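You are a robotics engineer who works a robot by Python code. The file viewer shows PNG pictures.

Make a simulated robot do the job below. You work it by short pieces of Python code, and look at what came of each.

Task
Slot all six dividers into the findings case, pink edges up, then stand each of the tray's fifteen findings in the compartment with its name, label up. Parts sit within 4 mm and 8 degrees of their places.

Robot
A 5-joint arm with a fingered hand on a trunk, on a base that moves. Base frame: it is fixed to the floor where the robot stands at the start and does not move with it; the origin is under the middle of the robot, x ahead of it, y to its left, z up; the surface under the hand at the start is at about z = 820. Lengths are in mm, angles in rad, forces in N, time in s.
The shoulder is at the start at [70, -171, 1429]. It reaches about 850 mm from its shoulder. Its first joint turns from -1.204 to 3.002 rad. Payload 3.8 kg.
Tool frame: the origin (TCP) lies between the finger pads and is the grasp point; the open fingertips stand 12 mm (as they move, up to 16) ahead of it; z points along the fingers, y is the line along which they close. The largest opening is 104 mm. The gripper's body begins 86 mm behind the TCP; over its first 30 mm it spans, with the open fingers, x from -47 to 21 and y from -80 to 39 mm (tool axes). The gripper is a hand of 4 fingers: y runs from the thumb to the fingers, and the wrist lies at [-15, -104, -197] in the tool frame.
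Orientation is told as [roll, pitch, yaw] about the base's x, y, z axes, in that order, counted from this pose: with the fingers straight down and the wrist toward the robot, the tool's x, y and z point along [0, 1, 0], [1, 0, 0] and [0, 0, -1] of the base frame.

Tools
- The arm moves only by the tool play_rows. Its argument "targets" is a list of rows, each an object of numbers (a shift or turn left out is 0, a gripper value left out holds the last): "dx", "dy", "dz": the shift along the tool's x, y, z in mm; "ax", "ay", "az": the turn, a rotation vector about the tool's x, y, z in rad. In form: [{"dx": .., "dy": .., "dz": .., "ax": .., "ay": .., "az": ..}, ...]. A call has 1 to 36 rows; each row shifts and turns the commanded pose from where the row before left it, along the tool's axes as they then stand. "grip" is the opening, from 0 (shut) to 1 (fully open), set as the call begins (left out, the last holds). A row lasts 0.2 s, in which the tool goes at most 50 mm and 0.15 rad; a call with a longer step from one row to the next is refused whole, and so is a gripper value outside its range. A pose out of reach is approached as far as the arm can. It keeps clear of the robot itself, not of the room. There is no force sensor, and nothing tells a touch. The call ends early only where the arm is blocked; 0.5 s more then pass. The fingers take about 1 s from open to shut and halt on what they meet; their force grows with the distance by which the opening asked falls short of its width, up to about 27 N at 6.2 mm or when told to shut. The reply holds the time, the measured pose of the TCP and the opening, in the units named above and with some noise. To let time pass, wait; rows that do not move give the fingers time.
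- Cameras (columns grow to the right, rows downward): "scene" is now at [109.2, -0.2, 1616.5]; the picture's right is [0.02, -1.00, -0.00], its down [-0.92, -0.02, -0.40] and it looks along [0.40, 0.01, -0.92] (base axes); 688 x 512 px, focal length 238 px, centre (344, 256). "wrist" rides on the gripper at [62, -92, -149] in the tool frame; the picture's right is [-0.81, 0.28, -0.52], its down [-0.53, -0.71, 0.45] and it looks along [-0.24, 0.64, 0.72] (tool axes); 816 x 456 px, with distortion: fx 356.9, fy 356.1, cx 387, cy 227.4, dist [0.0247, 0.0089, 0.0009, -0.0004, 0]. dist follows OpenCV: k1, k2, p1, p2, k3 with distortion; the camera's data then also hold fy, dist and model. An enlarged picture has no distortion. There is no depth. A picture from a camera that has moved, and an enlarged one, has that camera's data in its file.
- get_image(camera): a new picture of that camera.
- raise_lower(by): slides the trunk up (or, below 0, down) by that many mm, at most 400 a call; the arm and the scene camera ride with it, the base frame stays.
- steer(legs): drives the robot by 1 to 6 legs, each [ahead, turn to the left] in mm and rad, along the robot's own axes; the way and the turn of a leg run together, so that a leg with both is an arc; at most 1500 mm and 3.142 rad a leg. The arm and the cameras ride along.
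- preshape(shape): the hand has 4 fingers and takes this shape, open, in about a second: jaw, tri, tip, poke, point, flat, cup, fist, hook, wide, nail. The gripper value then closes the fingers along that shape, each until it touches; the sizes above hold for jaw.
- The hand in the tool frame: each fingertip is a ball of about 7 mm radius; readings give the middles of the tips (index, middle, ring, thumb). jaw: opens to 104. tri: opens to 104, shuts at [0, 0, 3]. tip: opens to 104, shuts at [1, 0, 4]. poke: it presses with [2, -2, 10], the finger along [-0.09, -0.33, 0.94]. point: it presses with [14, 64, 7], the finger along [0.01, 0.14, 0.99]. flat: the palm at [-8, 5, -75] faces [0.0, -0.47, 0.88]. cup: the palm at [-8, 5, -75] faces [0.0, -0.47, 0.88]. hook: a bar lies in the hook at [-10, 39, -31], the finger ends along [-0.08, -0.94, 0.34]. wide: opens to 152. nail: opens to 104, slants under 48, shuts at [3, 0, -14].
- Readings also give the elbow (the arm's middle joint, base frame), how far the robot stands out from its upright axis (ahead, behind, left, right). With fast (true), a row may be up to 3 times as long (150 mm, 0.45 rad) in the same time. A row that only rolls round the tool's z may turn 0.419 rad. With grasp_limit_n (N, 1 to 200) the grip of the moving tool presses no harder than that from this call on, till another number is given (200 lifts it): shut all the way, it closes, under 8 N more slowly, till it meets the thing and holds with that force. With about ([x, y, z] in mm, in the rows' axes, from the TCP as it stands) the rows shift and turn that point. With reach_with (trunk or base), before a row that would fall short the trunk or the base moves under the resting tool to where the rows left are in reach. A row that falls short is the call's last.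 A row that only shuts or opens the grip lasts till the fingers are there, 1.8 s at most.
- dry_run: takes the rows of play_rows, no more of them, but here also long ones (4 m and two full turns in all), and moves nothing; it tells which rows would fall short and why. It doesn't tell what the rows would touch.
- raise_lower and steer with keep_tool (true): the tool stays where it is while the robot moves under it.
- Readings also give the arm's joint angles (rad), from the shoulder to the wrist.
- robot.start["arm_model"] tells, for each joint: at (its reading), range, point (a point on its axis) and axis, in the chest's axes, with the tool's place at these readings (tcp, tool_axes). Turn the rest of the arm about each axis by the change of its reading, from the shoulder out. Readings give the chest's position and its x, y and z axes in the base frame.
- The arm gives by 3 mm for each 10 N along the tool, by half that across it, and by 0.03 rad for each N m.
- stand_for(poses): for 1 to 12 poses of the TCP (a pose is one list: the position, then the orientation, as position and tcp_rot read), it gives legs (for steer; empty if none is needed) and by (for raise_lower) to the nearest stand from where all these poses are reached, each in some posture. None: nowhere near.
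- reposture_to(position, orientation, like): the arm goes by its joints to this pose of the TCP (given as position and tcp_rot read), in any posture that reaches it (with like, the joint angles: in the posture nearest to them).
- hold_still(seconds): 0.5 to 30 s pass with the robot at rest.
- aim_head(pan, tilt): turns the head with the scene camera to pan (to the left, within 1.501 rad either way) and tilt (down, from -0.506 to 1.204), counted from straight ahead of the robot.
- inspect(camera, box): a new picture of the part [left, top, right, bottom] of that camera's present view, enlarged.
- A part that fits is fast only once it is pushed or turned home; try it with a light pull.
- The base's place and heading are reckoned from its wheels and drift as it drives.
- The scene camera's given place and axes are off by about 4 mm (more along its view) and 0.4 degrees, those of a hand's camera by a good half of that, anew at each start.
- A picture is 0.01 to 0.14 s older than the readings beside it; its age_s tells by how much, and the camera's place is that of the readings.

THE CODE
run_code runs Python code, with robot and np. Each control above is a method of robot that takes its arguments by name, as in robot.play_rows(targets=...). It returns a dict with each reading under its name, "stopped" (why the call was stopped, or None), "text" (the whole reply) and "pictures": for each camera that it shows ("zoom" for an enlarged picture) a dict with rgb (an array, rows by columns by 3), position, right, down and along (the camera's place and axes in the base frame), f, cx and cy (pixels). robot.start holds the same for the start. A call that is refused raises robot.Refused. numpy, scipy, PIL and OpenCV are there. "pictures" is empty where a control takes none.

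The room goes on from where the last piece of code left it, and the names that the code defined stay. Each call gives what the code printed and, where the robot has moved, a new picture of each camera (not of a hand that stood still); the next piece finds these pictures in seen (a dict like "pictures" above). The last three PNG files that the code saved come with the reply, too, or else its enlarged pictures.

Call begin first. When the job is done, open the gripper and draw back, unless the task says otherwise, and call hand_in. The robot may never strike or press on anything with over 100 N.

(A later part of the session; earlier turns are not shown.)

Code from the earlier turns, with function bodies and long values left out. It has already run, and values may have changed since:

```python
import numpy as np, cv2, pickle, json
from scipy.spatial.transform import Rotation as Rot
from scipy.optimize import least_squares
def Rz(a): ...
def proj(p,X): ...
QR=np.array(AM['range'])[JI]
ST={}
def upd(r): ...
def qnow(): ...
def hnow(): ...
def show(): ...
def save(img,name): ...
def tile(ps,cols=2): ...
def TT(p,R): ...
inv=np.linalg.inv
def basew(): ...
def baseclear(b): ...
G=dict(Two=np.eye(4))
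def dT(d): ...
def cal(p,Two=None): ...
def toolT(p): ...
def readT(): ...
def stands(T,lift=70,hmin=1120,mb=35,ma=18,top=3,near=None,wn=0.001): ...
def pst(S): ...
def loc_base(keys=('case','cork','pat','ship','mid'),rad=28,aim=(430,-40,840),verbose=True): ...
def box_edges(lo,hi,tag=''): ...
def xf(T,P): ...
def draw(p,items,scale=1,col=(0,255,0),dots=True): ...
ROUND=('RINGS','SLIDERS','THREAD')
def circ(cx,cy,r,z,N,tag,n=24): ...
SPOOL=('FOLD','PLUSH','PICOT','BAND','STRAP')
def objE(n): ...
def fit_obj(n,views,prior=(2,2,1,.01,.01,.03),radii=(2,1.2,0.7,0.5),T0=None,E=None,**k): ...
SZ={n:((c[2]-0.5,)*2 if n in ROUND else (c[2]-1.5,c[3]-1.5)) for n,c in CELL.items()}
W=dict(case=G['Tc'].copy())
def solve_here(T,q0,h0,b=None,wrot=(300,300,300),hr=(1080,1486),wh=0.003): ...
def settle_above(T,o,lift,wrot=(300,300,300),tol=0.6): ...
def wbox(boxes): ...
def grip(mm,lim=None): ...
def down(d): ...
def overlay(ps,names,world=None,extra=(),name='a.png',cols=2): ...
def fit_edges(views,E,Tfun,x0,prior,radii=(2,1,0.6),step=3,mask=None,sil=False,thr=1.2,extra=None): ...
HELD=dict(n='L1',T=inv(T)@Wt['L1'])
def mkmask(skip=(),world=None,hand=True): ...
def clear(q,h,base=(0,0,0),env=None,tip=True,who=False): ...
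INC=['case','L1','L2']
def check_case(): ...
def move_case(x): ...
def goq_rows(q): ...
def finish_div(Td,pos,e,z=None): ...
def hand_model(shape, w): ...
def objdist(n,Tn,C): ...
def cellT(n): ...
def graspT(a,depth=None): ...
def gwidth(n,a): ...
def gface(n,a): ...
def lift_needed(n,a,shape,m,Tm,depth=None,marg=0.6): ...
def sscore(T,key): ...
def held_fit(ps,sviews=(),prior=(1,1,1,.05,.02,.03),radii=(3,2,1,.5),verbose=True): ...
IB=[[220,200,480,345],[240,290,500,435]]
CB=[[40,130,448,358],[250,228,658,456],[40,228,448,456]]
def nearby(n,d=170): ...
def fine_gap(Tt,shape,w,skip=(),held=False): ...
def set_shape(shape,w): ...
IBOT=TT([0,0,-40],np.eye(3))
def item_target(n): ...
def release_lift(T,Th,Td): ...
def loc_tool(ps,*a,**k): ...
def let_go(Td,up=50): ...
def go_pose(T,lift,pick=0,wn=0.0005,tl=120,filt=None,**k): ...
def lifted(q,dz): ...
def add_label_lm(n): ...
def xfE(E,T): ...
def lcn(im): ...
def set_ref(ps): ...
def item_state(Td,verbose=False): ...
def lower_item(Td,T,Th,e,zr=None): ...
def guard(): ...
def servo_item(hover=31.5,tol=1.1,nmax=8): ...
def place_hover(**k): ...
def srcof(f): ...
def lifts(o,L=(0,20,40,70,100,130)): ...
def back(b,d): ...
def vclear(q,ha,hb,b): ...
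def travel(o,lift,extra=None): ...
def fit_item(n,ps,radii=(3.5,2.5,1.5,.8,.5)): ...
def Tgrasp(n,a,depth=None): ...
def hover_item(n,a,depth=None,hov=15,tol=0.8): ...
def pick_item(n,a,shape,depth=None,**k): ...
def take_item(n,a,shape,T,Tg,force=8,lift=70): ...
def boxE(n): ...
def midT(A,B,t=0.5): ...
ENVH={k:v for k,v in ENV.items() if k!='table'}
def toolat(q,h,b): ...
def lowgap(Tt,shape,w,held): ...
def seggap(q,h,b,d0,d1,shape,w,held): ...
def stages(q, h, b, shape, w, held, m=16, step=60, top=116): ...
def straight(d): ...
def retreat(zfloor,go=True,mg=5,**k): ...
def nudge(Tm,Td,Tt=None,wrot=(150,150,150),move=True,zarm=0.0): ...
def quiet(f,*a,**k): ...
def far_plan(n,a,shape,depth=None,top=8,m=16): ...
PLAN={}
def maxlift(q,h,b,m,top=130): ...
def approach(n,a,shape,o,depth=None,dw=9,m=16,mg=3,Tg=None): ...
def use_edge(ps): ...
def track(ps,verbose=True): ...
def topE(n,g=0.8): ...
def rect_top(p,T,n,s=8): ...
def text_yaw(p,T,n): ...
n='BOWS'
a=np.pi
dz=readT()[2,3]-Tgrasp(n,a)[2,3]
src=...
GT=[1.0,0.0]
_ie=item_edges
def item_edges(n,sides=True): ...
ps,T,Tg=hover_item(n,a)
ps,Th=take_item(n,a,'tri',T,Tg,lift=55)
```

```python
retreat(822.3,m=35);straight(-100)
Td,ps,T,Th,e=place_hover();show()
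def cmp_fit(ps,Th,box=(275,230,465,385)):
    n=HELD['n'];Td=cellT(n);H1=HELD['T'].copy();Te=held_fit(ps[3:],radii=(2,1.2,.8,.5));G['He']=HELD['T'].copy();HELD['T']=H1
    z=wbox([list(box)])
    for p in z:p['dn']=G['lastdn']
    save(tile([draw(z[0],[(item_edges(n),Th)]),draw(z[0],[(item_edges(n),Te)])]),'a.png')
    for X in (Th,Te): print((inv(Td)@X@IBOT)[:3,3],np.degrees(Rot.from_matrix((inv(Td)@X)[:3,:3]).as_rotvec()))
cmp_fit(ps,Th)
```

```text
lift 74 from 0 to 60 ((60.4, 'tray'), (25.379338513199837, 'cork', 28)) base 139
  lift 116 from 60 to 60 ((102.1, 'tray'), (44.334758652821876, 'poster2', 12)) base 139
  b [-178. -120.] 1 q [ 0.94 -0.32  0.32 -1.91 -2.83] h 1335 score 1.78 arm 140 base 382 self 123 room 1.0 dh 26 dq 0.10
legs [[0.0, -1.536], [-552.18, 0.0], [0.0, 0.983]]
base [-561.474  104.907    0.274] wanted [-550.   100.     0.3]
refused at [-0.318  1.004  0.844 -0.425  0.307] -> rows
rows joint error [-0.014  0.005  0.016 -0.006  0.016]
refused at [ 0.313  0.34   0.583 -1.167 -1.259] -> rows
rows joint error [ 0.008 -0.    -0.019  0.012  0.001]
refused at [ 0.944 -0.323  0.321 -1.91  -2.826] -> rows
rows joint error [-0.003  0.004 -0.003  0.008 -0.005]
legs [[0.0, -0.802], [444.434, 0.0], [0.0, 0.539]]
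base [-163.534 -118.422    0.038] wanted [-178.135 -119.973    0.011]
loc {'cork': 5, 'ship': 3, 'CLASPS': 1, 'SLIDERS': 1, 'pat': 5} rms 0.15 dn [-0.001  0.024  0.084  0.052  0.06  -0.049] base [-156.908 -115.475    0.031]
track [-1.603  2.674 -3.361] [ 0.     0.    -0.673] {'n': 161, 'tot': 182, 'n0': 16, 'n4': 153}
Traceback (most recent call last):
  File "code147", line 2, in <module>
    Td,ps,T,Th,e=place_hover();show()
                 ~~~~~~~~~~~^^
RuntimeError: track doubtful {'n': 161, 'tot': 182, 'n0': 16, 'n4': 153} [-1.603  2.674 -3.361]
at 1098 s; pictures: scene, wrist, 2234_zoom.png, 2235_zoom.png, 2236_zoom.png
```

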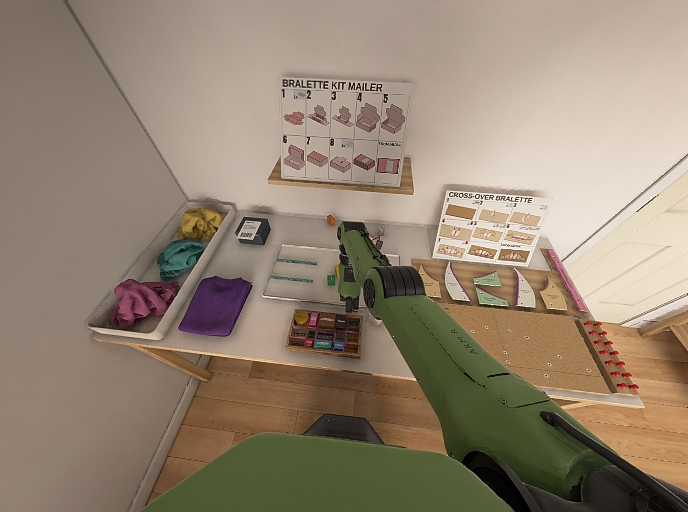

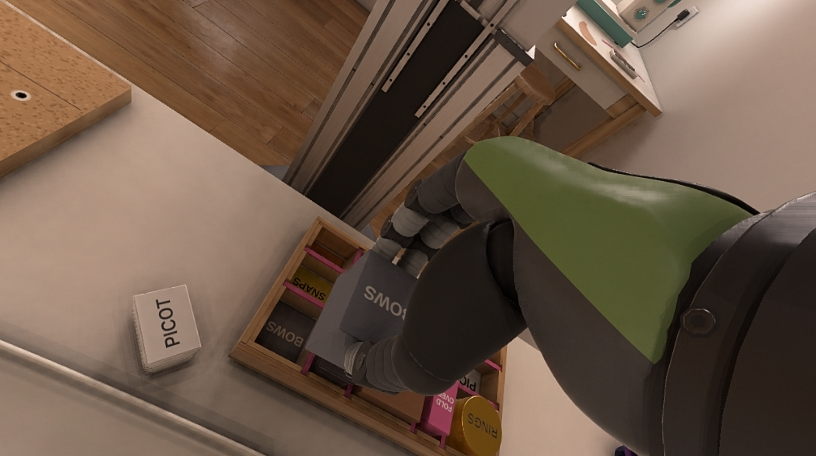

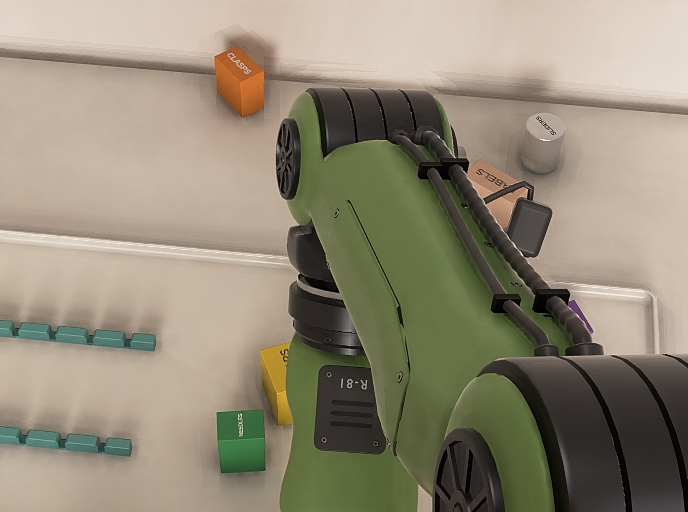

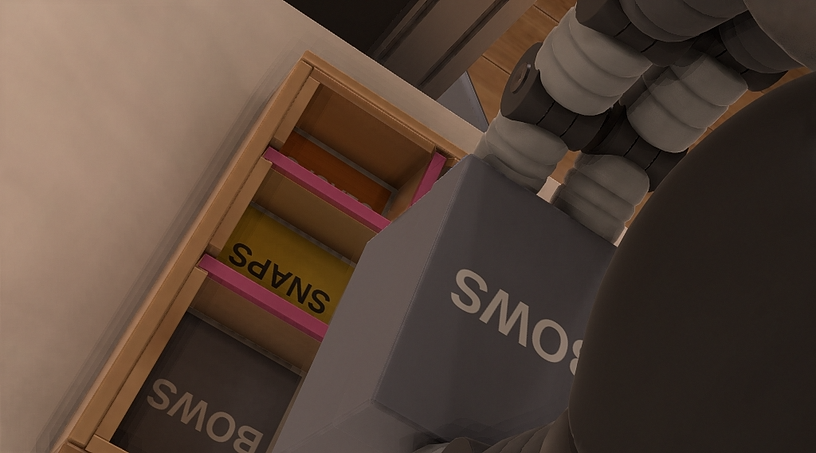

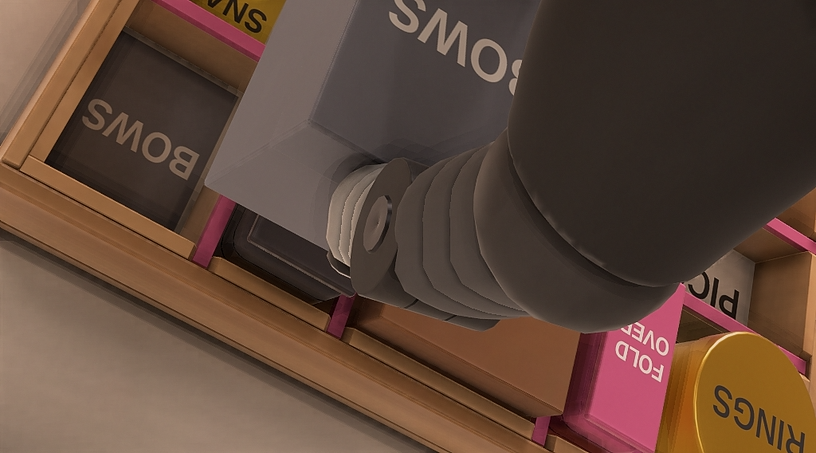

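```python
show();print(ST['fingertips'])
ps=wbox(IB);HELD['x0']=HELD['T'][0,3];HELD['z0']=HELD['T'][2,3];Th=toolT(ps[0])@HELD['T'];print(HELD['T'][:3,3],HELD['Tref'][:3,3])
H1=HELD['T'].copy();Te=held_fit(ps);Te=held_fit(ps)
save(tile([draw(ps[0],[(item_edges(n),Th)]),draw(ps[0],[(item_edges(n),Te)]),draw(ps[1],[(item_edges(n),Th)]),draw(ps[1],[(item_edges(n),Te)])]),'a.png')
Tp=cellT(n)@inv(HELD['T']);print(solve_here(Tp,G['o']['q'],G['o']['h'],wrot=(100,100,100)))
```

```text
t 1098.1 p [310.5, -96.8, 994.4] rpy [0.004, 0.003, -3.103] open 40.6 q [ 0.96  -0.321  0.278 -1.88  -2.826] h 1465.6 base [-176.9, -121.1, 0.03]
[[8.5, 27.7, 4.3], [-8.7, 28.5, 5.2], [-25.0, -3.8, -65.5], [0.0, -30.0, 2.7]]
[-2.754  0.594  1.559] [-0.018 -0.894 -1.805]
held [-2.642  0.174  0.008] up in tool [-0.044  0.055 -0.998] moved [ 0.464 -0.081  1.54 ] [-3.32  -1.613  1.208] 129 132 0.88
held [-3.064 -0.131 -0.46 ] up in tool [-0.058  0.048 -0.997] moved [0.331 0.402 0.468] [-0.807  0.418 -0.39 ] 117 128 0.79
(array([ 0.802, -0.288,  0.503, -1.977, -2.888]), np.float64(1362.8875097780897), array([-0.311, -0.029, -0.   ]), array([ 0.846,  0.92 , -0.726]))
at 1098 s; pictures: a.png
```

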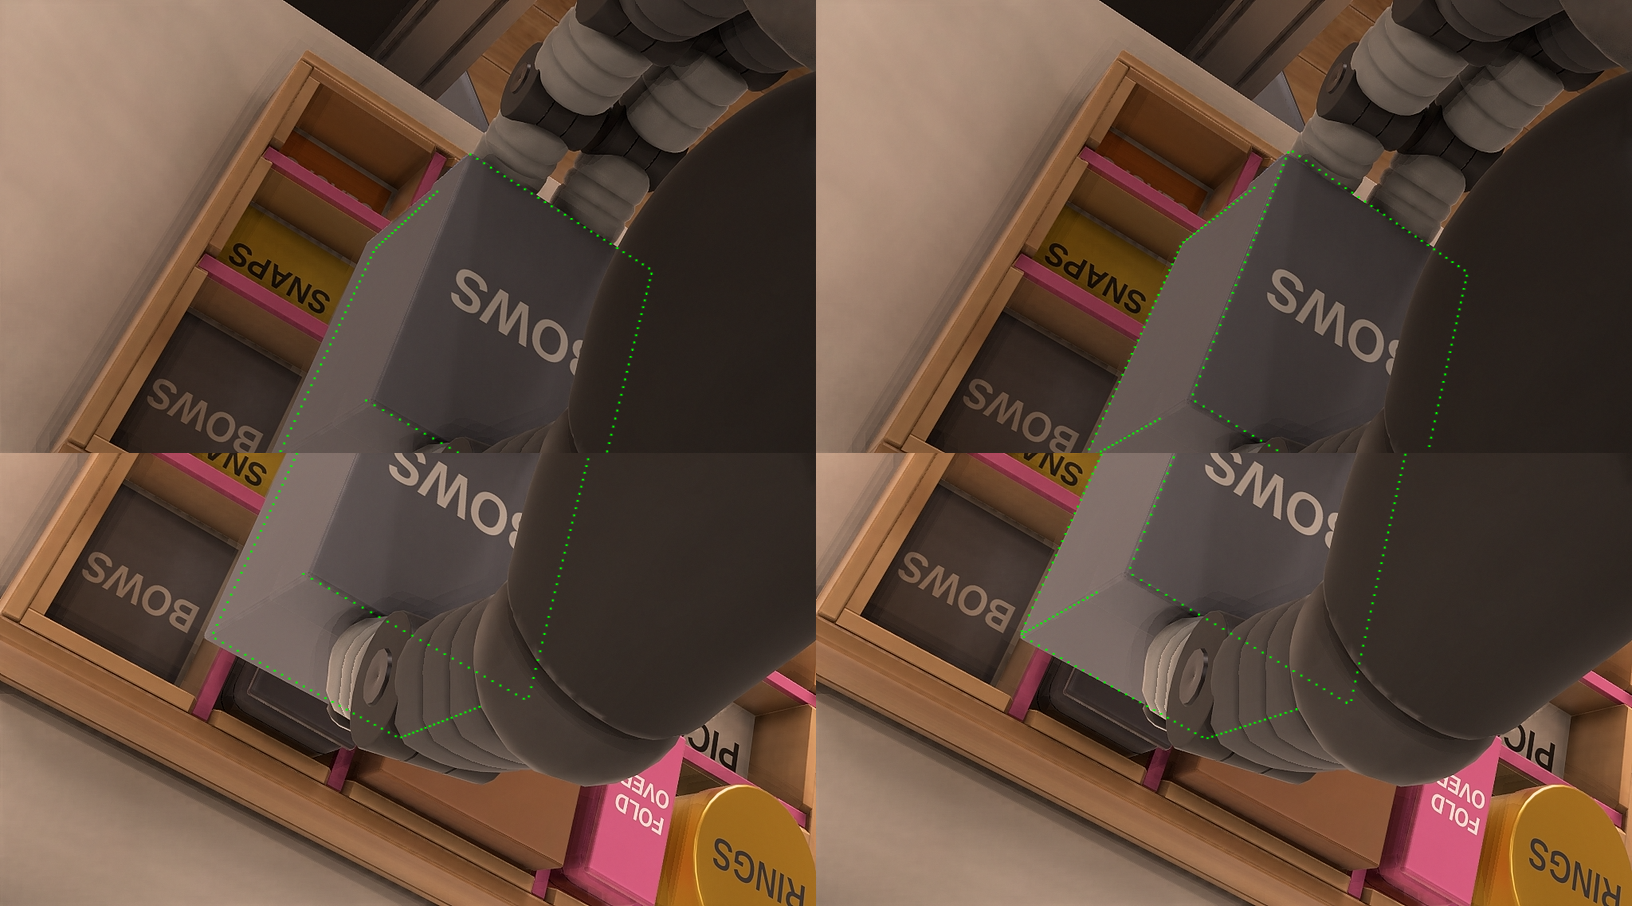

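```python
HELD['x0']=HELD['T'][0,3];HELD['z0']=HELD['T'][2,3];Te=held_fit(ps,radii=(1.5,1,.5));set_ref(ps)
Tp=cellT(n)@inv(HELD['T']);b=basew()
for dth in (0,0.04,-0.04):
  for d in (-20,0,20,40,60):
    bb=back(b+[0,0,dth],d);q,h,ep,er=solve_here(Tp,G['o']['q'],G['o']['h'],b=bb,wrot=(100,100,100));print(dth,d,q,round(h),ep,er)
```

```text
held [-2.914 -0.314 -0.867] up in tool [-0.056  0.05  -0.997] moved [ 0.203 -0.171  0.389] [ 0.067 -0.115  0.14 ] 119 128 0.8
ref points [237, 161]
0 -20 [ 0.725 -0.286  0.567 -1.977 -2.89 ] 1383 [-0.038  0.001 -0.   ] [ 0.108  0.132 -0.102]
0 0 [ 0.803 -0.289  0.501 -1.977 -2.885] 1362 [-0.331 -0.032 -0.   ] [ 0.901  0.971 -0.767]
0 20 [ 0.884 -0.292  0.435 -1.977 -2.881] 1339 [-0.729 -0.146 -0.   ] [ 1.898  1.813 -1.462]
0 40 [ 0.966 -0.296  0.373 -1.977 -2.878] 1313 [-1.281 -0.361  0.   ] [ 3.165  2.625 -2.171]
0 60 [ 1.048 -0.299  0.317 -1.977 -2.878] 1285 [-2.055 -0.694  0.   ] [ 4.779  3.352 -2.863]
0.04 -20 [ 0.691 -0.255  0.614 -1.977 -2.891] 1393 [-0.242  0.04  -0.001] [ 0.731  0.983 -0.753]
0.04 0 [ 0.768 -0.257  0.546 -1.977 -2.886] 1373 [-0.481  0.009 -0.   ] [ 1.397  1.721 -1.337]
0.04 20 [ 0.849 -0.26   0.478 -1.977 -2.882] 1350 [-0.805 -0.086 -0.   ] [ 2.228  2.473 -1.956]
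0.04 40 [ 0.932 -0.263  0.411 -1.977 -2.878] 1325 [-1.254 -0.264  0.   ] [ 3.286  3.22  -2.602]
0.04 60 [ 1.017 -0.267  0.348 -1.977 -2.877] 1297 [-1.893 -0.544  0.   ] [ 4.655  3.919 -3.253]
-0.04 -20 [ 0.808 -0.315  0.38  -1.878 -2.889] 1386 [ 0.001  0.    -0.   ] [-0.001  0.001 -0.   ]
-0.04 0 [ 0.841 -0.322  0.451 -1.977 -2.882] 1351 [-0.16  -0.032 -0.   ] [ 0.415  0.383 -0.309]
-0.04 20 [ 0.922 -0.326  0.39  -1.977 -2.878] 1327 [-0.652 -0.185  0.   ] [ 1.614  1.298 -1.072]
-0.04 40 [ 1.002 -0.33   0.334 -1.977 -2.877] 1301 [-1.327 -0.458  0.   ] [ 3.123  2.146 -1.828]
-0.04 60 [ 1.079 -0.333  0.288 -1.977 -2.878] 1273 [-2.248 -0.862  0.001] [ 4.994  2.866 -2.538]
at 1098 s; pictures: none, as the robot has not moved
```

```python
upd(robot.steer(legs=[[0.,-0.04],[20.,0.]]));upd(robot.hold_still(seconds=0.5));loc_base()
ps=wbox(IB);track(ps);guard();Tp=cellT(n)@inv(HELD['T'])
settle_above(Tp,G['o'],56,wrot=(100,100,100),tol=1.5)
Td,ps,T,Th,e=servo_item();show();cmp_fit(ps,Th)
```

```text
loc {'cork': 4, 'SNAPS': 1, 'ship': 3, 'PICOT': 1, 'CLASPS': 1, 'SLIDERS': 1, 'pat': 4} rms 0.19 dn [ 0.001 -0.045 -0.173  0.555  0.078 -0.056] base [-136.326 -117.42    -0.008]
track [ 0.432 -0.477  0.822] [ 2.447  1.055 -0.023] {'n': 234, 'tot': 241, 'n0': 70, 'n4': 169}
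ik q [ 0.926 -0.326  0.107 -1.709 -2.85 ] h 1392.4 ep [ 0.002  0.001 -0.001] er [-0.004 -0.003  0.003] clear (180.59419635307094, 'cork', 16)
track [ 0.839 -0.759  1.349] [ 2.578  0.711 -0.029] {'n': 230, 'tot': 241, 'n0': 66, 'n4': 168}
ERR bottom [ 0.939 -0.523 56.856] max xy [0.944 0.684] rot [ 0.349 -0.636  0.009] cam 754
track [0. 0. 0.] [0. 0. 0.] {'n': 241, 'tot': 241, 'n0': 218, 'n4': 241}
ERR bottom [ 0.447 -1.418 29.231] max xy [0.478 1.444] rot [-2.308 -1.282 -0.049] cam 508
nudge ep [ -0.404   1.409 -29.232] ew [2.308 1.282 0.049] dq [-0.062  0.007  0.129 -0.077 -0.03 ] arm dz -0.7 left [ 0.716  0.599 -0.39 ]
track [0. 0. 0.] [0. 0. 0.] {'n': 240, 'tot': 241, 'n0': 233, 'n4': 240}
ERR bottom [-2.281 -0.24  27.735] max xy [2.688 0.385] rot [-0.619 -0.631  0.348] cam 494
nudge ep [  2.344   0.285 -27.729] ew [ 0.619  0.631 -0.348] dq [-0.018 -0.     0.062 -0.048 -0.001] arm dz 6.5 left [ 0.393  0.351 -0.228]
track [ 1.09  -0.68   1.498] [ 0.     0.    -0.139] {'n': 241, 'tot': 241, 'n0': 183, 'n4': 238}
ERR bottom [ 1.059 -1.057 29.567] max xy [1.152 1.17 ] rot [-0.531 -0.031  0.274] cam 487
nudge ep [ -1.008   1.035 -29.569] ew [ 0.531  0.031 -0.274] dq [-0.018  0.     0.031 -0.01  -0.002] arm dz -1.9 left [ 0.188  0.136 -0.107]
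track [ 1.154 -0.709  1.582] [ 0.     0.    -0.194] {'n': 241, 'tot': 241, 'n0': 181, 'n4': 233}
ERR bottom [ 1.931 -0.813 31.783] max xy [2.044 0.91 ] rot [-0.63   0.074  0.234] cam 563
nudge ep [ -1.87    0.774 -31.787] ew [ 0.63  -0.074 -0.234] dq [-0.021  0.002  0.028 -0.003 -0.005] arm dz -4.2 left [ 0.171  0.105 -0.094]
track [ 1.152 -0.704  1.574] [ 0.     0.    -0.181] {'n': 241, 'tot': 241, 'n0': 179, 'n4': 235}
ERR bottom [ 1.15  -0.688 35.513] max xy [1.249 0.717] rot [-0.368  0.167  0.069] cam 585
nudge ep [ -1.077   0.665 -35.516] ew [ 0.368 -0.167 -0.069] dq [-0.011  0.001  0.011  0.004 -0.004] arm dz -3.1 left [ 0.064  0.026 -0.033]
track [ 0.621 -0.435  1.035] [0.    0.    0.942] {'n': 240, 'tot': 241, 'n0': 155, 'n4': 238}
ERR bottom [ 0.752  0.075 33.318] max xy [1.232 0.78 ] rot [-0.435  0.133  1.223] cam 576
nudge ep [ -0.67   -0.091 -33.319] ew [ 0.435 -0.133 -1.223] dq [-0.032  0.002  0.057 -0.016  0.009] arm dz -3.2 left [ 0.341  0.25  -0.204]
track [ 1.43  -1.215  1.958] [ 0.     0.    -0.444] {'n': 238, 'tot': 241, 'n0': 75, 'n4': 222}
ERR bottom [ 1.654 -0.95  37.217] max xy [1.71  1.018] rot [-0.375 -0.154 -0.164] cam 621
Traceback (most recent call last):
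  File "code150", line 4, in <module>
    Td,ps,T,Th,e=servo_item();show();cmp_fit(ps,Th)
                 ~~~~~~~~~~^^
RuntimeError: track doubtful {'n': 238, 'tot': 241, 'n0': 75, 'n4': 222} [ 1.43  -1.215  1.958]
at 1112 s; pictures: scene, wrist, 2303_zoom.png, 2304_zoom.png, 2305_zoom.png
```

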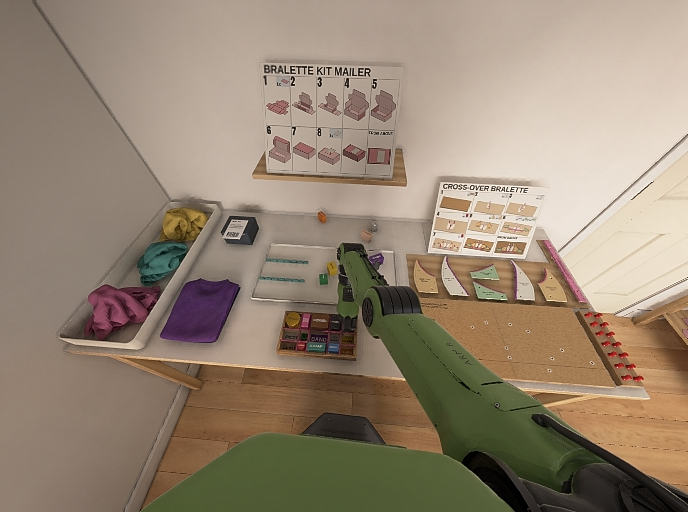

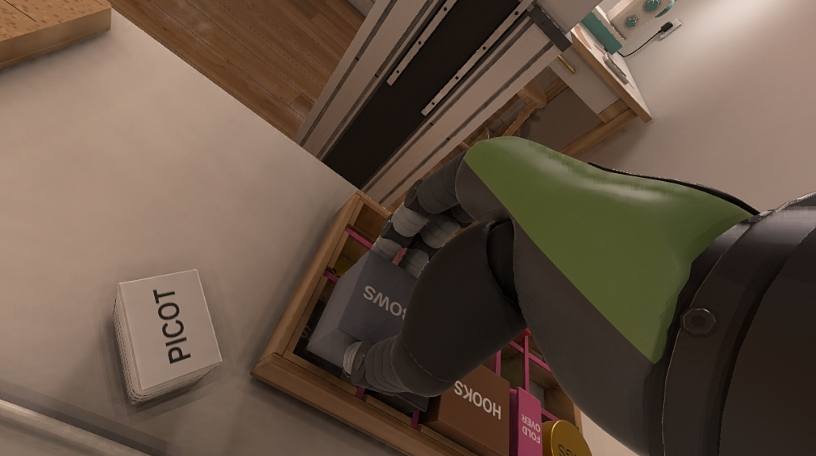

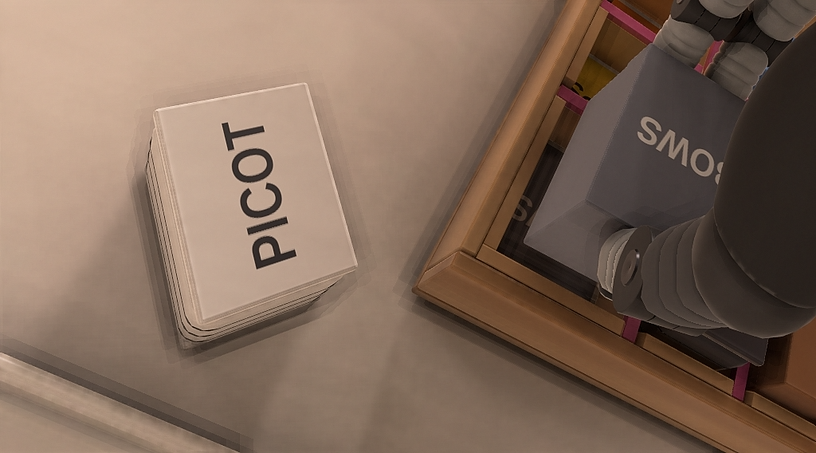

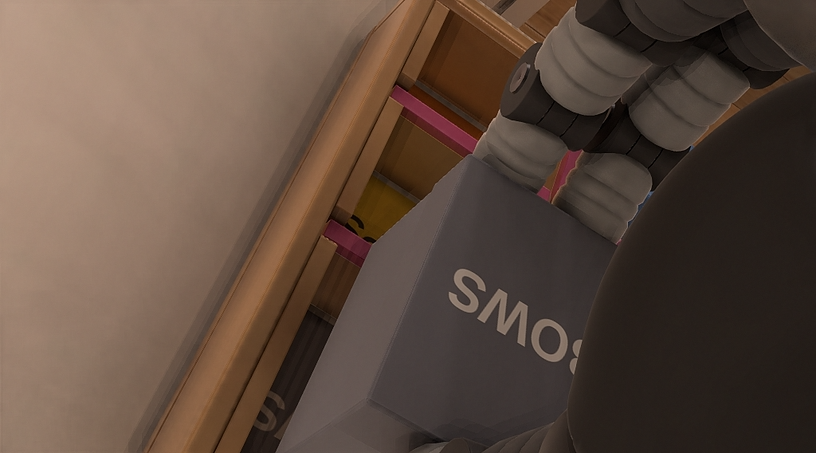

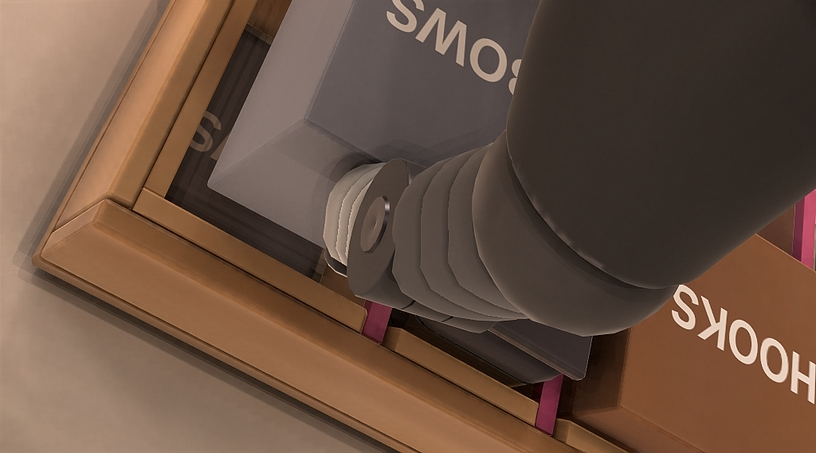

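```python
src='''
def track(ps,verbose=True):
    Tt=toolT(ps[0]);H0=HELD['Tref'];ob=[];n=HELD['n']
    for p,r in zip(ps,HELD['ref']):
        k=np.linalg.norm(r['Wm'],axis=2).max(1)>(0.3 if n in SPOOL else 0.95)
        if k.sum()<4: continue
        P,Wm=r['P'][k],r['Wm'][k];c=cal(p);g=lcn(p['rgb']);p0=(r['uv'][k]-.5).astype(np.float32);p1=(proj(c,xf(Tt@HELD['T'],P))-.5).astype(np.float32)
        q,st,err=cv2.calcOpticalFlowPyrLK(r['g'],g,p0,p1.copy(),winSize=(19,19),maxLevel=1,flags=cv2.OPTFLOW_USE_INITIAL_FLOW,minEigThreshold=1e-6)
        ok=(st[:,0]>0)&(err[:,0]<22)&~mkmask([n],hand=False)(c,xf(Tt@HELD['T'],P),None);ob.append((c,P[ok],q[ok]+.5,Wm[ok]))
    N=sum(len(o[1]) for o in ob)
    if N<8: print('track lost',N);G['hinfo']=dict(n=0,tot=N);return Tt@HELD['T']
    fl=lambda x:np.concatenate([np.einsum('nij,nj->ni',Wm,proj(c,xf(Tt@H0@dT(x),P))-q) for c,P,q,Wm in ob if len(P)])
    Pc=xf(inv(H0),[0,0,3.5])[0];free=HELD.get('free',False)
    def pinch(x): return np.array([(xf(H0@dT(x),Pc)[0][1])/(3 if free else 0.3)])
    pr=np.array([1.5,1.5,1.5,.025,.025,.03 if free else .012]);x=np.zeros(6);k=np.sqrt(min(1,40/N))
    for cs in (8,3,1.5,1):
        w=k/np.sqrt(1+(fl(x)**2).sum(1)/cs**2)**2
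        x=least_squares(lambda y:np.r_[(fl(y)*w[:,None]).ravel()/0.6,y/pr,pinch(y)],x,x_scale=pr).x
    ne=0
    if n not in SPOOL:
        w=k/np.sqrt(1+(fl(x)**2).sum(1))**2;H1=H0@dT(x)
        def tox(y):
            D=dT(x)@dT(y);return np.r_[D[:3,3],Rot.from_matrix(D[:3,:3]).as_rotvec()]
        def extra(y):
            z=tox(y);return np.r_[(fl(z)*w[:,None]).ravel()/0.6,z/pr,pinch(z)]
        y,info=fit_edges(ps,objE(n),lambda y,k:Tt@H1@dT(y),np.zeros(6),pr*3,(1.8,1.1,.6),mask=mkmask([n]),extra=extra,step=2);x=tox(y);ne=(info['n'],info['tot'])
    HELD['T']=H0@dT(x);G['hinfo']=dict(n=int((np.linalg.norm(fl(x),axis=1)<1.5).sum()),tot=N,edges=ne)
    if verbose: print('track',x[:3],np.degrees(x[3:]),G['hinfo'])
    return Tt@HELD['T']
'''
open('/workdir/lib20.py','w').write(src);exec(src)
s=open('/workdir/lib18.py').read();i=s.rindex('def take_item');t=s[i:]
t=t.replace("tr();down(-min(lift,12));","HELD['free']=True;tr();HELD['free']=False;down(-min(lift,12));");open('/workdir/lib18.py','w').write(s[:i]+t);exec(t)
Td=cellT(n)
for i in range(3):
    HELD['T']=HELD['Tref'].copy();ps,T,Th,e,rot=item_state(Td,verbose=True)
cmp_fit(ps,Th);overlay(ps[1:3],INC,name='b.png')
```

```text
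tool [ 315.67 -106.21  902.7    -2.86   -2.58 -178.22] dn [-0.381 -0.423  0.16  -1.374  1.109 -1.409] 620 716 0.81
track [ 0.262 -0.361  0.339] [ 1.862  0.34  -0.765] {'n': 239, 'tot': 240, 'edges': (116, 133)}
ERR bottom [ 0.206  1.211 35.491] max xy [0.468 1.418] rot [ 1.491  0.214 -0.489] cam 620
tool [ 315.69 -106.23  902.81   -2.86   -2.55 -178.22] dn [-0.274 -0.522  0.073 -1.665  0.722 -1.505] 620 705 0.78
track [ 0.27  -0.367  0.35 ] [ 1.868  0.344 -0.768] {'n': 239, 'tot': 241, 'edges': (113, 130)}
ERR bottom [ 0.254  1.187 35.613] max xy [0.506 1.393] rot [ 1.491  0.191 -0.487] cam 620
tool [ 315.66 -106.21  902.67   -2.86   -2.58 -178.22] dn [-0.405 -0.395  0.185 -1.276  1.188 -1.391] 621 721 0.82
track [ 0.262 -0.361  0.339] [ 1.863  0.333 -0.757] {'n': 239, 'tot': 241, 'edges': (113, 130)}
ERR bottom [ 0.196  1.219 35.461] max xy [0.456 1.422] rot [ 1.493  0.214 -0.48 ] cam 621
Traceback (most recent call last):
  File "code152", line 37, in <module>
    cmp_fit(ps,Th);overlay(ps[1:3],INC,name='b.png')
    ^^^^^^^
NameError: name 'cmp_fit' is not defined
at 1112 s; pictures: 2319_zoom.png, 2320_zoom.png, 2321_zoom.png
```

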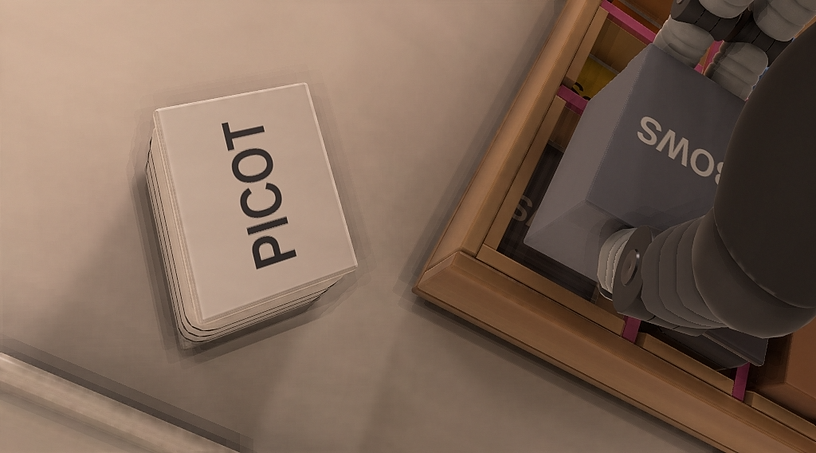

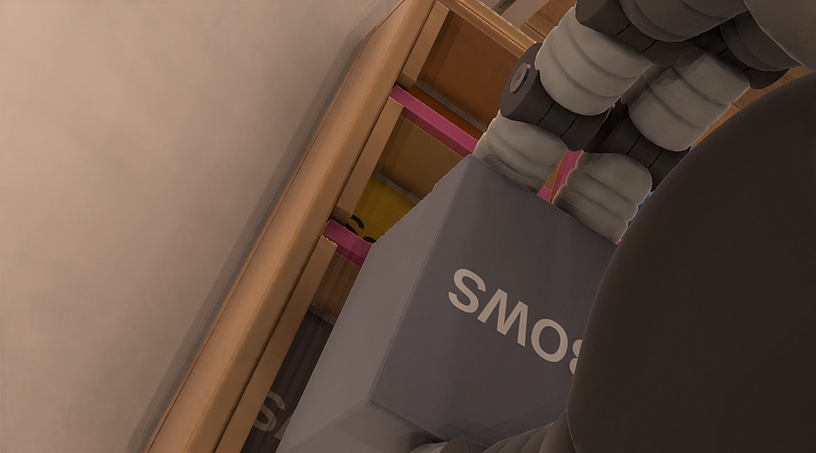

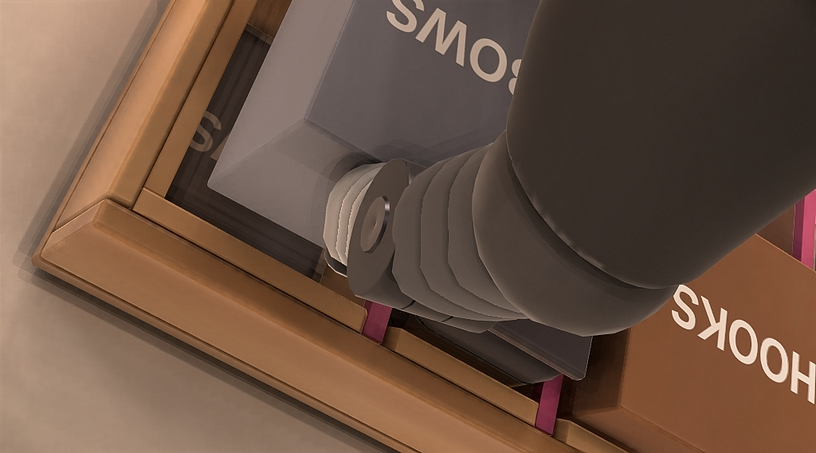

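```python
src='''
def showheld(Th,box=(275,230,465,385)):
    z=wbox([list(box),CB[2]])
    for p in z:p['dn']=G['lastdn']
    n=HELD['n'];save(tile([draw(z[0],[(item_edges(n),Th)]),draw(z[1],[(objE('case'),W['case'])])]),'a.png')
'''
open('/workdir/lib20.py','a').write(src);exec(src)
Td,ps,T,Th,e=servo_item(hover=32.5);showheld(Th);show()
```

```text
track [ 0.254 -0.354  0.326] [ 1.858  0.341 -0.772] {'n': 239, 'tot': 240, 'edges': (116, 134)}
ERR bottom [ 0.233  1.194 35.582] max xy [0.484 1.402] rot [ 1.476  0.187 -0.49 ] cam 618
nudge ep [ -0.122  -1.199 -35.583] ew [-1.476 -0.187  0.49 ] dq [ 0.041 -0.002 -0.086  0.039  0.011] arm dz 0.3 left [-0.547 -0.42   0.307]
track [ 0.196 -0.208  0.391] [ 1.492  0.172 -0.396] {'n': 241, 'tot': 241, 'edges': (119, 136)}
ERR bottom [-0.457  0.434 30.65 ] max xy [0.464 0.444] rot [ 0.491  0.02  -0.021] cam 518
t 1113.7 p [291.5, -111.6, 900.1] rpy [-0.037, -0.044, -3.112] open 41.5 q [ 0.867 -0.319  0.248 -1.805 -2.875] h 1421.8 base [-159.2, -118.7, -0.012]
at 1114 s; pictures: scene, wrist, a.png
```

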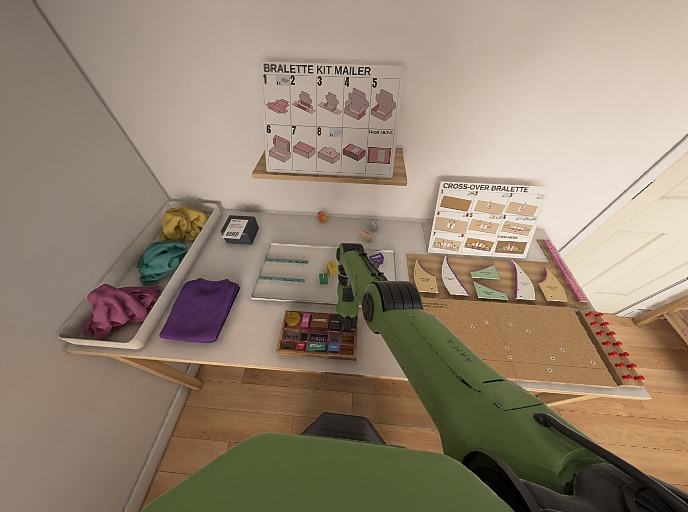

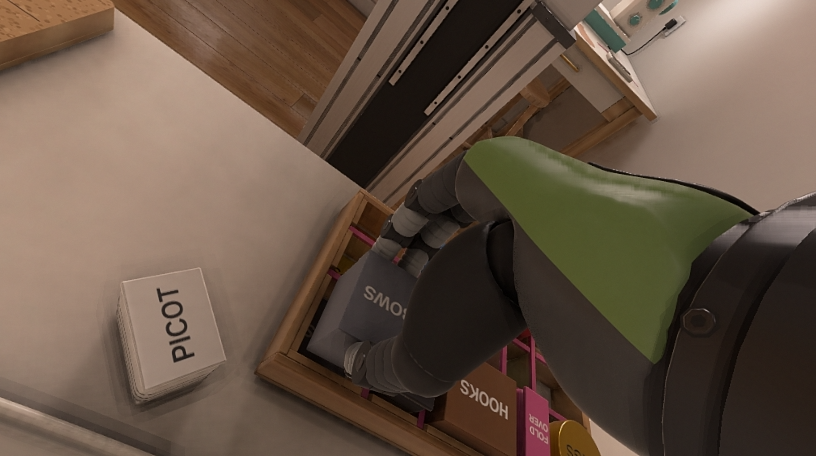

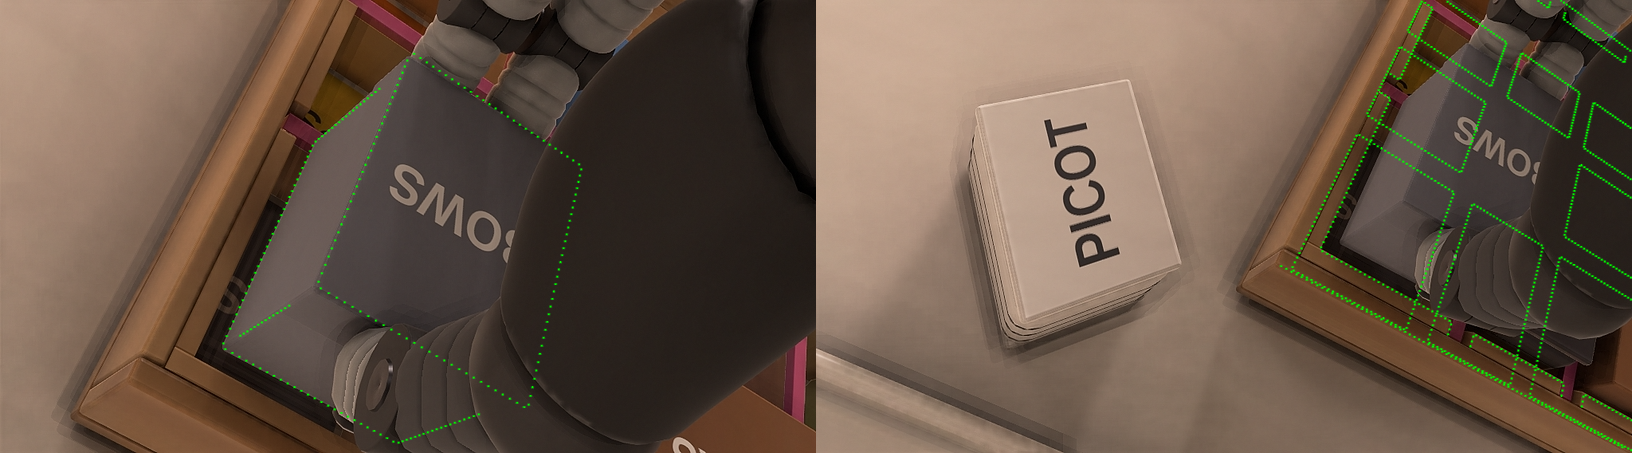

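```python
ok,ps=lower_item(Td,T,Th,e);print(ok)
if ok: ps=let_go(Td)
else: save(tile([ps[2],ps[3]]),'a.png')
n='LABELS'
for a in (np.pi,0):
    print(n,a,fine_gap(Tgrasp(n,a),'tri',gwidth(n,a)+9),fine_gap(cellT(n)@graspT(a),'tri',gwidth(n,a)+4.5,skip=[n]));S=far_plan(n,a,'tri',top=5)
    pst(stands(cellT(n)@graspT(a),125,top=3))
    if a: PLAN[n]=S
```

```text
release height 3.0
track [ 0.093 -0.145  0.254] [ 1.452  0.449 -0.356] {'n': 240, 'tot': 241, 'edges': (121, 132)}
ERR bottom [-0.071  0.401 21.94 ] max xy [0.102 0.439] rot [ 0.304  0.131 -0.093] cam 471
track [ 0.282 -0.287  0.51 ] [ 0.854  0.489 -0.224] {'n': 241, 'tot': 241, 'edges': (74, 77)}
ERR bottom [-1.727  0.225  5.775] max xy [1.742 0.244] rot [0.001 0.098 0.045] cam 342
True
BOWS in its cell: off [-1.637  0.644 -2.641] [ 0.403 -1.429  0.863] 171 174
LABELS 3.141592653589793 [(3.9, 'LABELS'), (20.6, 'SLIDERS'), (103.1, 'BAND')] [(-0.0, 'case'), (2.7, 'L2'), (12.6, 'S3')]
  b [ -74. -167.] 59 q [ 0.66  0.76  0.36 -0.88  1.14] h 1347 score 2.00 arm 19 base 138 self 172 room 4.0 dh 20 dq 0.08
     stages [24, 32, 56, 116] in (15.0, 'LABELS') out (20.8, 'tray') base 234
  b [-75. -63.] 47 q [ 0.7   0.71  0.42 -0.86  0.97] h 1334 score 1.99 arm 19 base 161 self 174 room 4.4 dh 21 dq 0.09
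     stages [24, 40, 108, 116] in (12.7, 'LABELS') out (23.3, 'table') base 286
  b [ -63. -278.] 69 q [ 0.64  0.8   0.38 -0.98  1.27] h 1336 score 1.97 arm 19 base 111 self 171 room 4.2 dh 21 dq 0.07
     stages [24, 26, 30, 62, 116] in (13.7, 'LABELS') out (18.4, 'tray') base 182
  b [ 23. -42.] 36 q [ 0.34  0.59  1.22 -1.27  1.06] h 1327 score 1.96 arm 19 base 88 self 137 room 4.0 dh 25 dq 0.08
     stages [24, 48, 116] in (10.8, 'LABELS') out (9.1, 'BAND') base 187
  b [-41.  68.] 31 q [ 0.73  0.6   0.47 -0.81  0.77] h 1341 score 1.94 arm 19 base 163 self 175 room 4.0 dh 21 dq 0.11
     stages [24, 54, 116] in (10.4, 'LABELS') out (8.3, 'BAND') base 267
  b [-266.   68.] 1 q [ 0.94 -0.32  0.32 -1.91 -2.83] h 1335 score 1.97 arm 140 base 416 self 123 room 1.0 dh 26 dq 0.10
  b [-291.  407.] 2 q [ 0.97  0.26  0.3  -1.91  2.9 ] h 1334 score 1.74 arm 140 base 74 self 178 room 0.8 dh 26 dq 0.14
  b [-103. -566.] 132 q [-1.05  1.7   0.46  1.58  0.97] h 1139 score 1.63 arm 140 base 42 self 165 room 1.5 dh 40 dq 0.12
LABELS 0 [(3.9, 'LABELS'), (22.5, 'SLIDERS'), (96.8, 'BAND')] [(0.1, 'case'), (2.3, 'L2'), (12.3, 'S3')]
  b [-427.  374.] 39 q [-1.05  1.62  1.41 -0.22  2.17] h 1318 score 2.95 arm 150 base 99 self 160 room 5.7 dh 8 dq 0.05
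  b [-328.  364.] 28 q [-1.    1.66  1.8  -0.5   2.04] h 1313 score 2.92 arm 150 base 97 self 162 room 6.3 dh 8 dq 0.06
  b [-525.  394.] 59 q [-1.04  1.33  0.72  0.3   2.2 ] h 1301 score 2.90 arm 150 base 90 self 136 room 4.1 dh 15 dq 0.05
at 1120 s; pictures: scene, wrist, a.png
```

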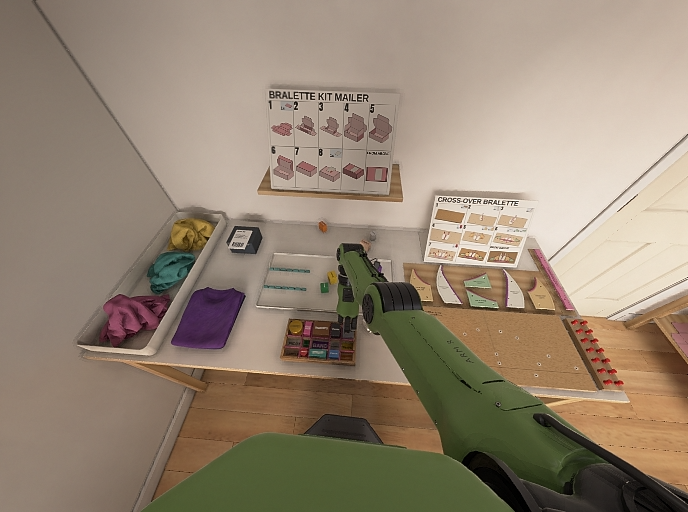

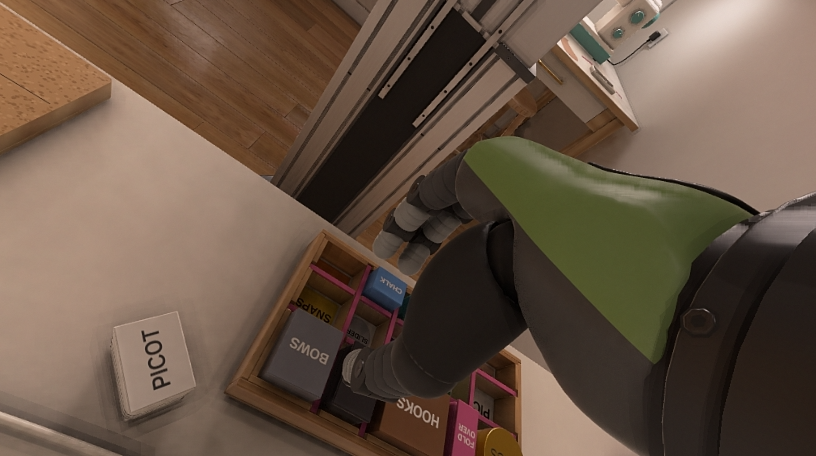

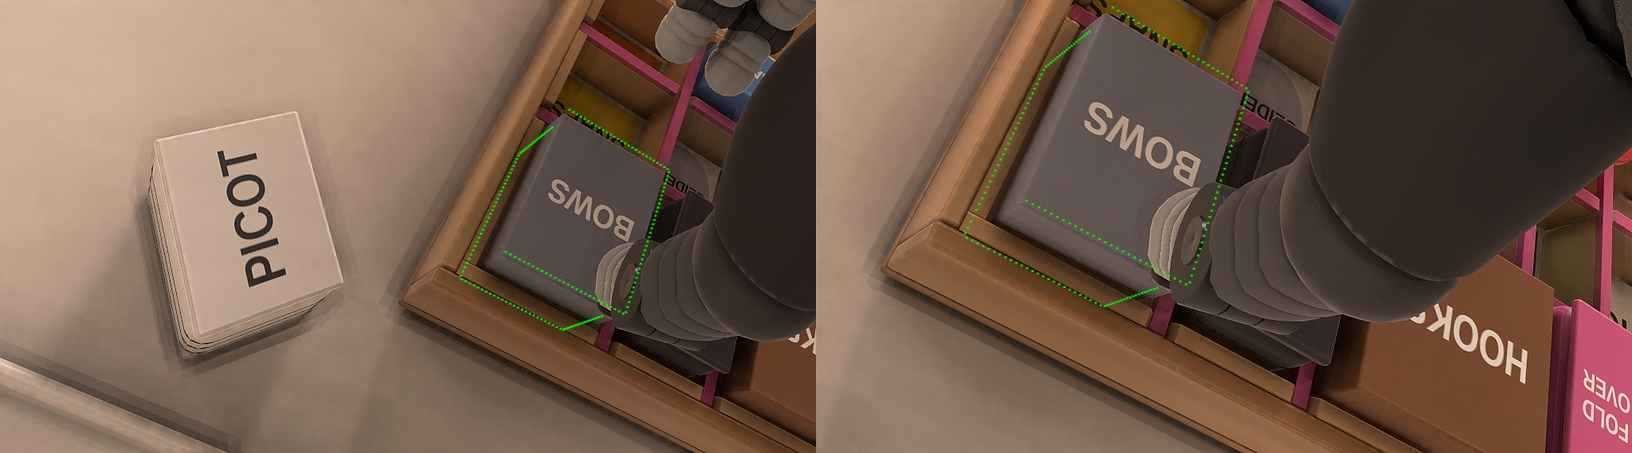

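```python
src='''
def topE(n,g=None):
    g=(0.5 if n in ROUND or n in SPOOL else 1.4) if g is None else g
    dx,dy=np.array(SZ[n])+g;ez=np.eye(3)[2]
    if n in ROUND:
        rad=lambda a:np.array([np.cos(a),np.sin(a),0]);return circ(0,0,dx/2,0,lambda a:[ez,rad(a)],'top')
    return [(a,b,N,'top') for a,b,N,t in box_edges([-dx/2,-dy/2,-40],[dx/2,dy/2,0]) if a[2]==0 and b[2]==0]
def measure(n,ps):
    Tn,x,info=fit_obj(n,ps,(2,2,.01,1e-4,1e-4,1e-5 if n in ROUND else .05),radii=(3,2,1,.6),T0=cellT(n),E=topE(n),step=2)
    print(n,'in its cell: off',x[:2],round(np.degrees(x[5]),1),info['n'],info['tot'],round(info['rms'],2));return cellT(n)@TT([x[0],x[1],0],Rz(x[5]))
def let_go(Td,up=50,dw=4.5):
    n=HELD['n'];w=gwidth(n,HELD['a']);grip(w+dw);upd(robot.hold_still(seconds=0.5));HELD.clear();W[n]=Td;down(-up);down(-70)
    ps=wbox(CB+[[200,250,480,440]]);T=loc_tool(ps,INC,verbose=False);W[n]=measure(n,ps);INC.append(n)
    save(tile([draw(ps[3],[(topE(n),W[n])]),ps[3]]),'a.png');return ps
def jmargin(q): return float(np.minimum(q-QR[:,0],QR[:,1]-q).min())
def tune_base(Tp,o,need=0.07):
    b=basew();q,h,ep,er=solve_here(Tp,o['q'],o['h'],wrot=(100,100,100))
    if jmargin(q)>need and np.abs(er).max()<0.3 and h<1428: return
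    best=(-9,)
    for dth in np.arange(-.06,.061,.02):
        for d in range(-40,41,10):
            bb=back(b+[0,0,dth],d);q,h,ep,er=solve_here(Tp,o['q'],o['h'],b=bb,wrot=(100,100,100))
            sc=min(jmargin(q),0.15)-0.1*np.abs(er).max()-abs(dth)*.1-abs(d)*1e-4-max(0,h-1420)*.01-(baseclear(bb)<25)
            if sc>best[0]: best=(sc,dth,d,q,h,er)
    print('tune',best);L=[l for l in ([0.,float(best[1])],[-float(best[2]),0.]) if abs(l[0])+abs(l[1])>1e-3]
    if L: upd(robot.steer(legs=L));upd(robot.hold_still(seconds=0.5));loc_base()
    o['q'],o['h']=best[3],best[4]
def place_hover(hover=32.5,**k):
    n=HELD['n'];Td=cellT(n);Tn=Td@graspT(HELD['a'])
    o=go_pose(Tn,60,tl=130,**k)
    ps=wbox(IB);track(ps);guard();Tp=Td@inv(HELD['T']);tune_base(Tp,o)
    settle_above(Tp,o,56,wrot=(100,100,100),tol=1.5)
    return servo_item(hover=hover)
'''
open('/workdir/lib20.py','a').write(src);exec(src)
ps=wbox(CB+[[200,250,480,440]]);T=loc_tool(ps,[m for m in INC if m!='BOWS']);W['BOWS']=measure('BOWS',ps)
x,info=check_case()
if info['n']>300: move_case(x)
n='LABELS';a=np.pi
approach(n,a,'tri',PLAN[n][1],m=16)
ps,T,Tg=hover_item(n,a,depth=5.5,hov=16)
print(fine_gap(Tg,'tri',gwidth(n,a)+9),clear(qnow(),hnow(),basew(),ENVH,who=True))
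```

```text
tool [ 315.51 -107.06  966.39   -2.33   -2.4  -178.24] dn [-0.739  0.215 -1.925 -2.58   0.431 -1.183] 1690 1881 0.84
BOWS in its cell: off [ 0.184 -0.527] 1.1 216 220 0.73
loc {'cork': 7, 'SNAPS': 1, 'ship': 3, 'CLASPS': 1, 'LABELS': 1, 'SLIDERS': 1, 'pat': 5} rms 0.16 dn [-0.    -0.004 -0.019  0.183  0.076 -0.058] base [-136.088 -117.076   -0.008]
case shift [ 0.045 -0.006 -0.   ] 364 492
legs [[-120.0, 0.0], [0.0, 1.527], [-152.58, 0.0], [0.0, -0.695]]
base [-265.987 -271.23     0.833] wanted [-265.355 -268.578    0.824]
loc {'cork': 5, 'SNAPS': 1, 'BAND': 1, 'ship': 3, 'PICOT': 1, 'CLASPS': 1, 'LABELS': 1, 'SLIDERS': 1} rms 0.12 dn [-0.001  0.017  0.051 -0.054  0.057 -0.058] base [-259.767 -267.738    0.844]
D 262.5963852304025 q [ 0.744  0.731  0.4   -0.88   0.955] h 1317.2745897131676 [-0.  0.  0.] [-0.  0. -0.] base clear 168.65550807665898
  lift 24 from 0 to 60 ((12.8, 'LABELS'), (16.934997316037183, 'shelf', 11)) base 210
  lift 38 from 60 to 120 ((24.8, 'BAND'), (23.308749470041718, 'shelf', 11)) base 250
  lift 104 from 120 to 180 ((87.1, 'BAND'), (30.116931220312424, 'shelf', 15)) base 291
  lift 116 from 180 to 180 ((106.3, 'BAND'), (56.17547270989121, 'shelf', 14)) base 291
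loc {'cork': 3, 'SNAPS': 1, 'ship': 3, 'CLASPS': 1, 'pat': 3} rms 0.12 dn [-0.002  0.009  0.024  0.031  0.093 -0.078] base [-89.531 -75.553   0.842]
arrived [ -7.195  -0.096 -23.908] shelf 17.633850917572047
item LABELS [ 2.887  0.586 -0.758] -0.1 137 141 0.49 tool [ 743.64 -159.45  883.78    0.11    0.3   -31.42]
nudge ep [  4.209   7.951 -24.241] ew [-0.304 -0.109  0.046] dq [-0.01   0.002  0.074 -0.065  0.004] arm dz 14.1 left [-0.039 -0.039  0.027]
item LABELS [-0.74  -0.955 -0.014] 0.04 118 118 0.23 tool [ 749.66 -150.69  876.82    0.18    0.35  -31.35]
[(3.9, 'LABELS'), (22.5, 'SLIDERS'), (102.1, 'BAND')] (22.756707478575265, 'shelf', 11)
at 1157 s; pictures: scene, wrist, b.png
```

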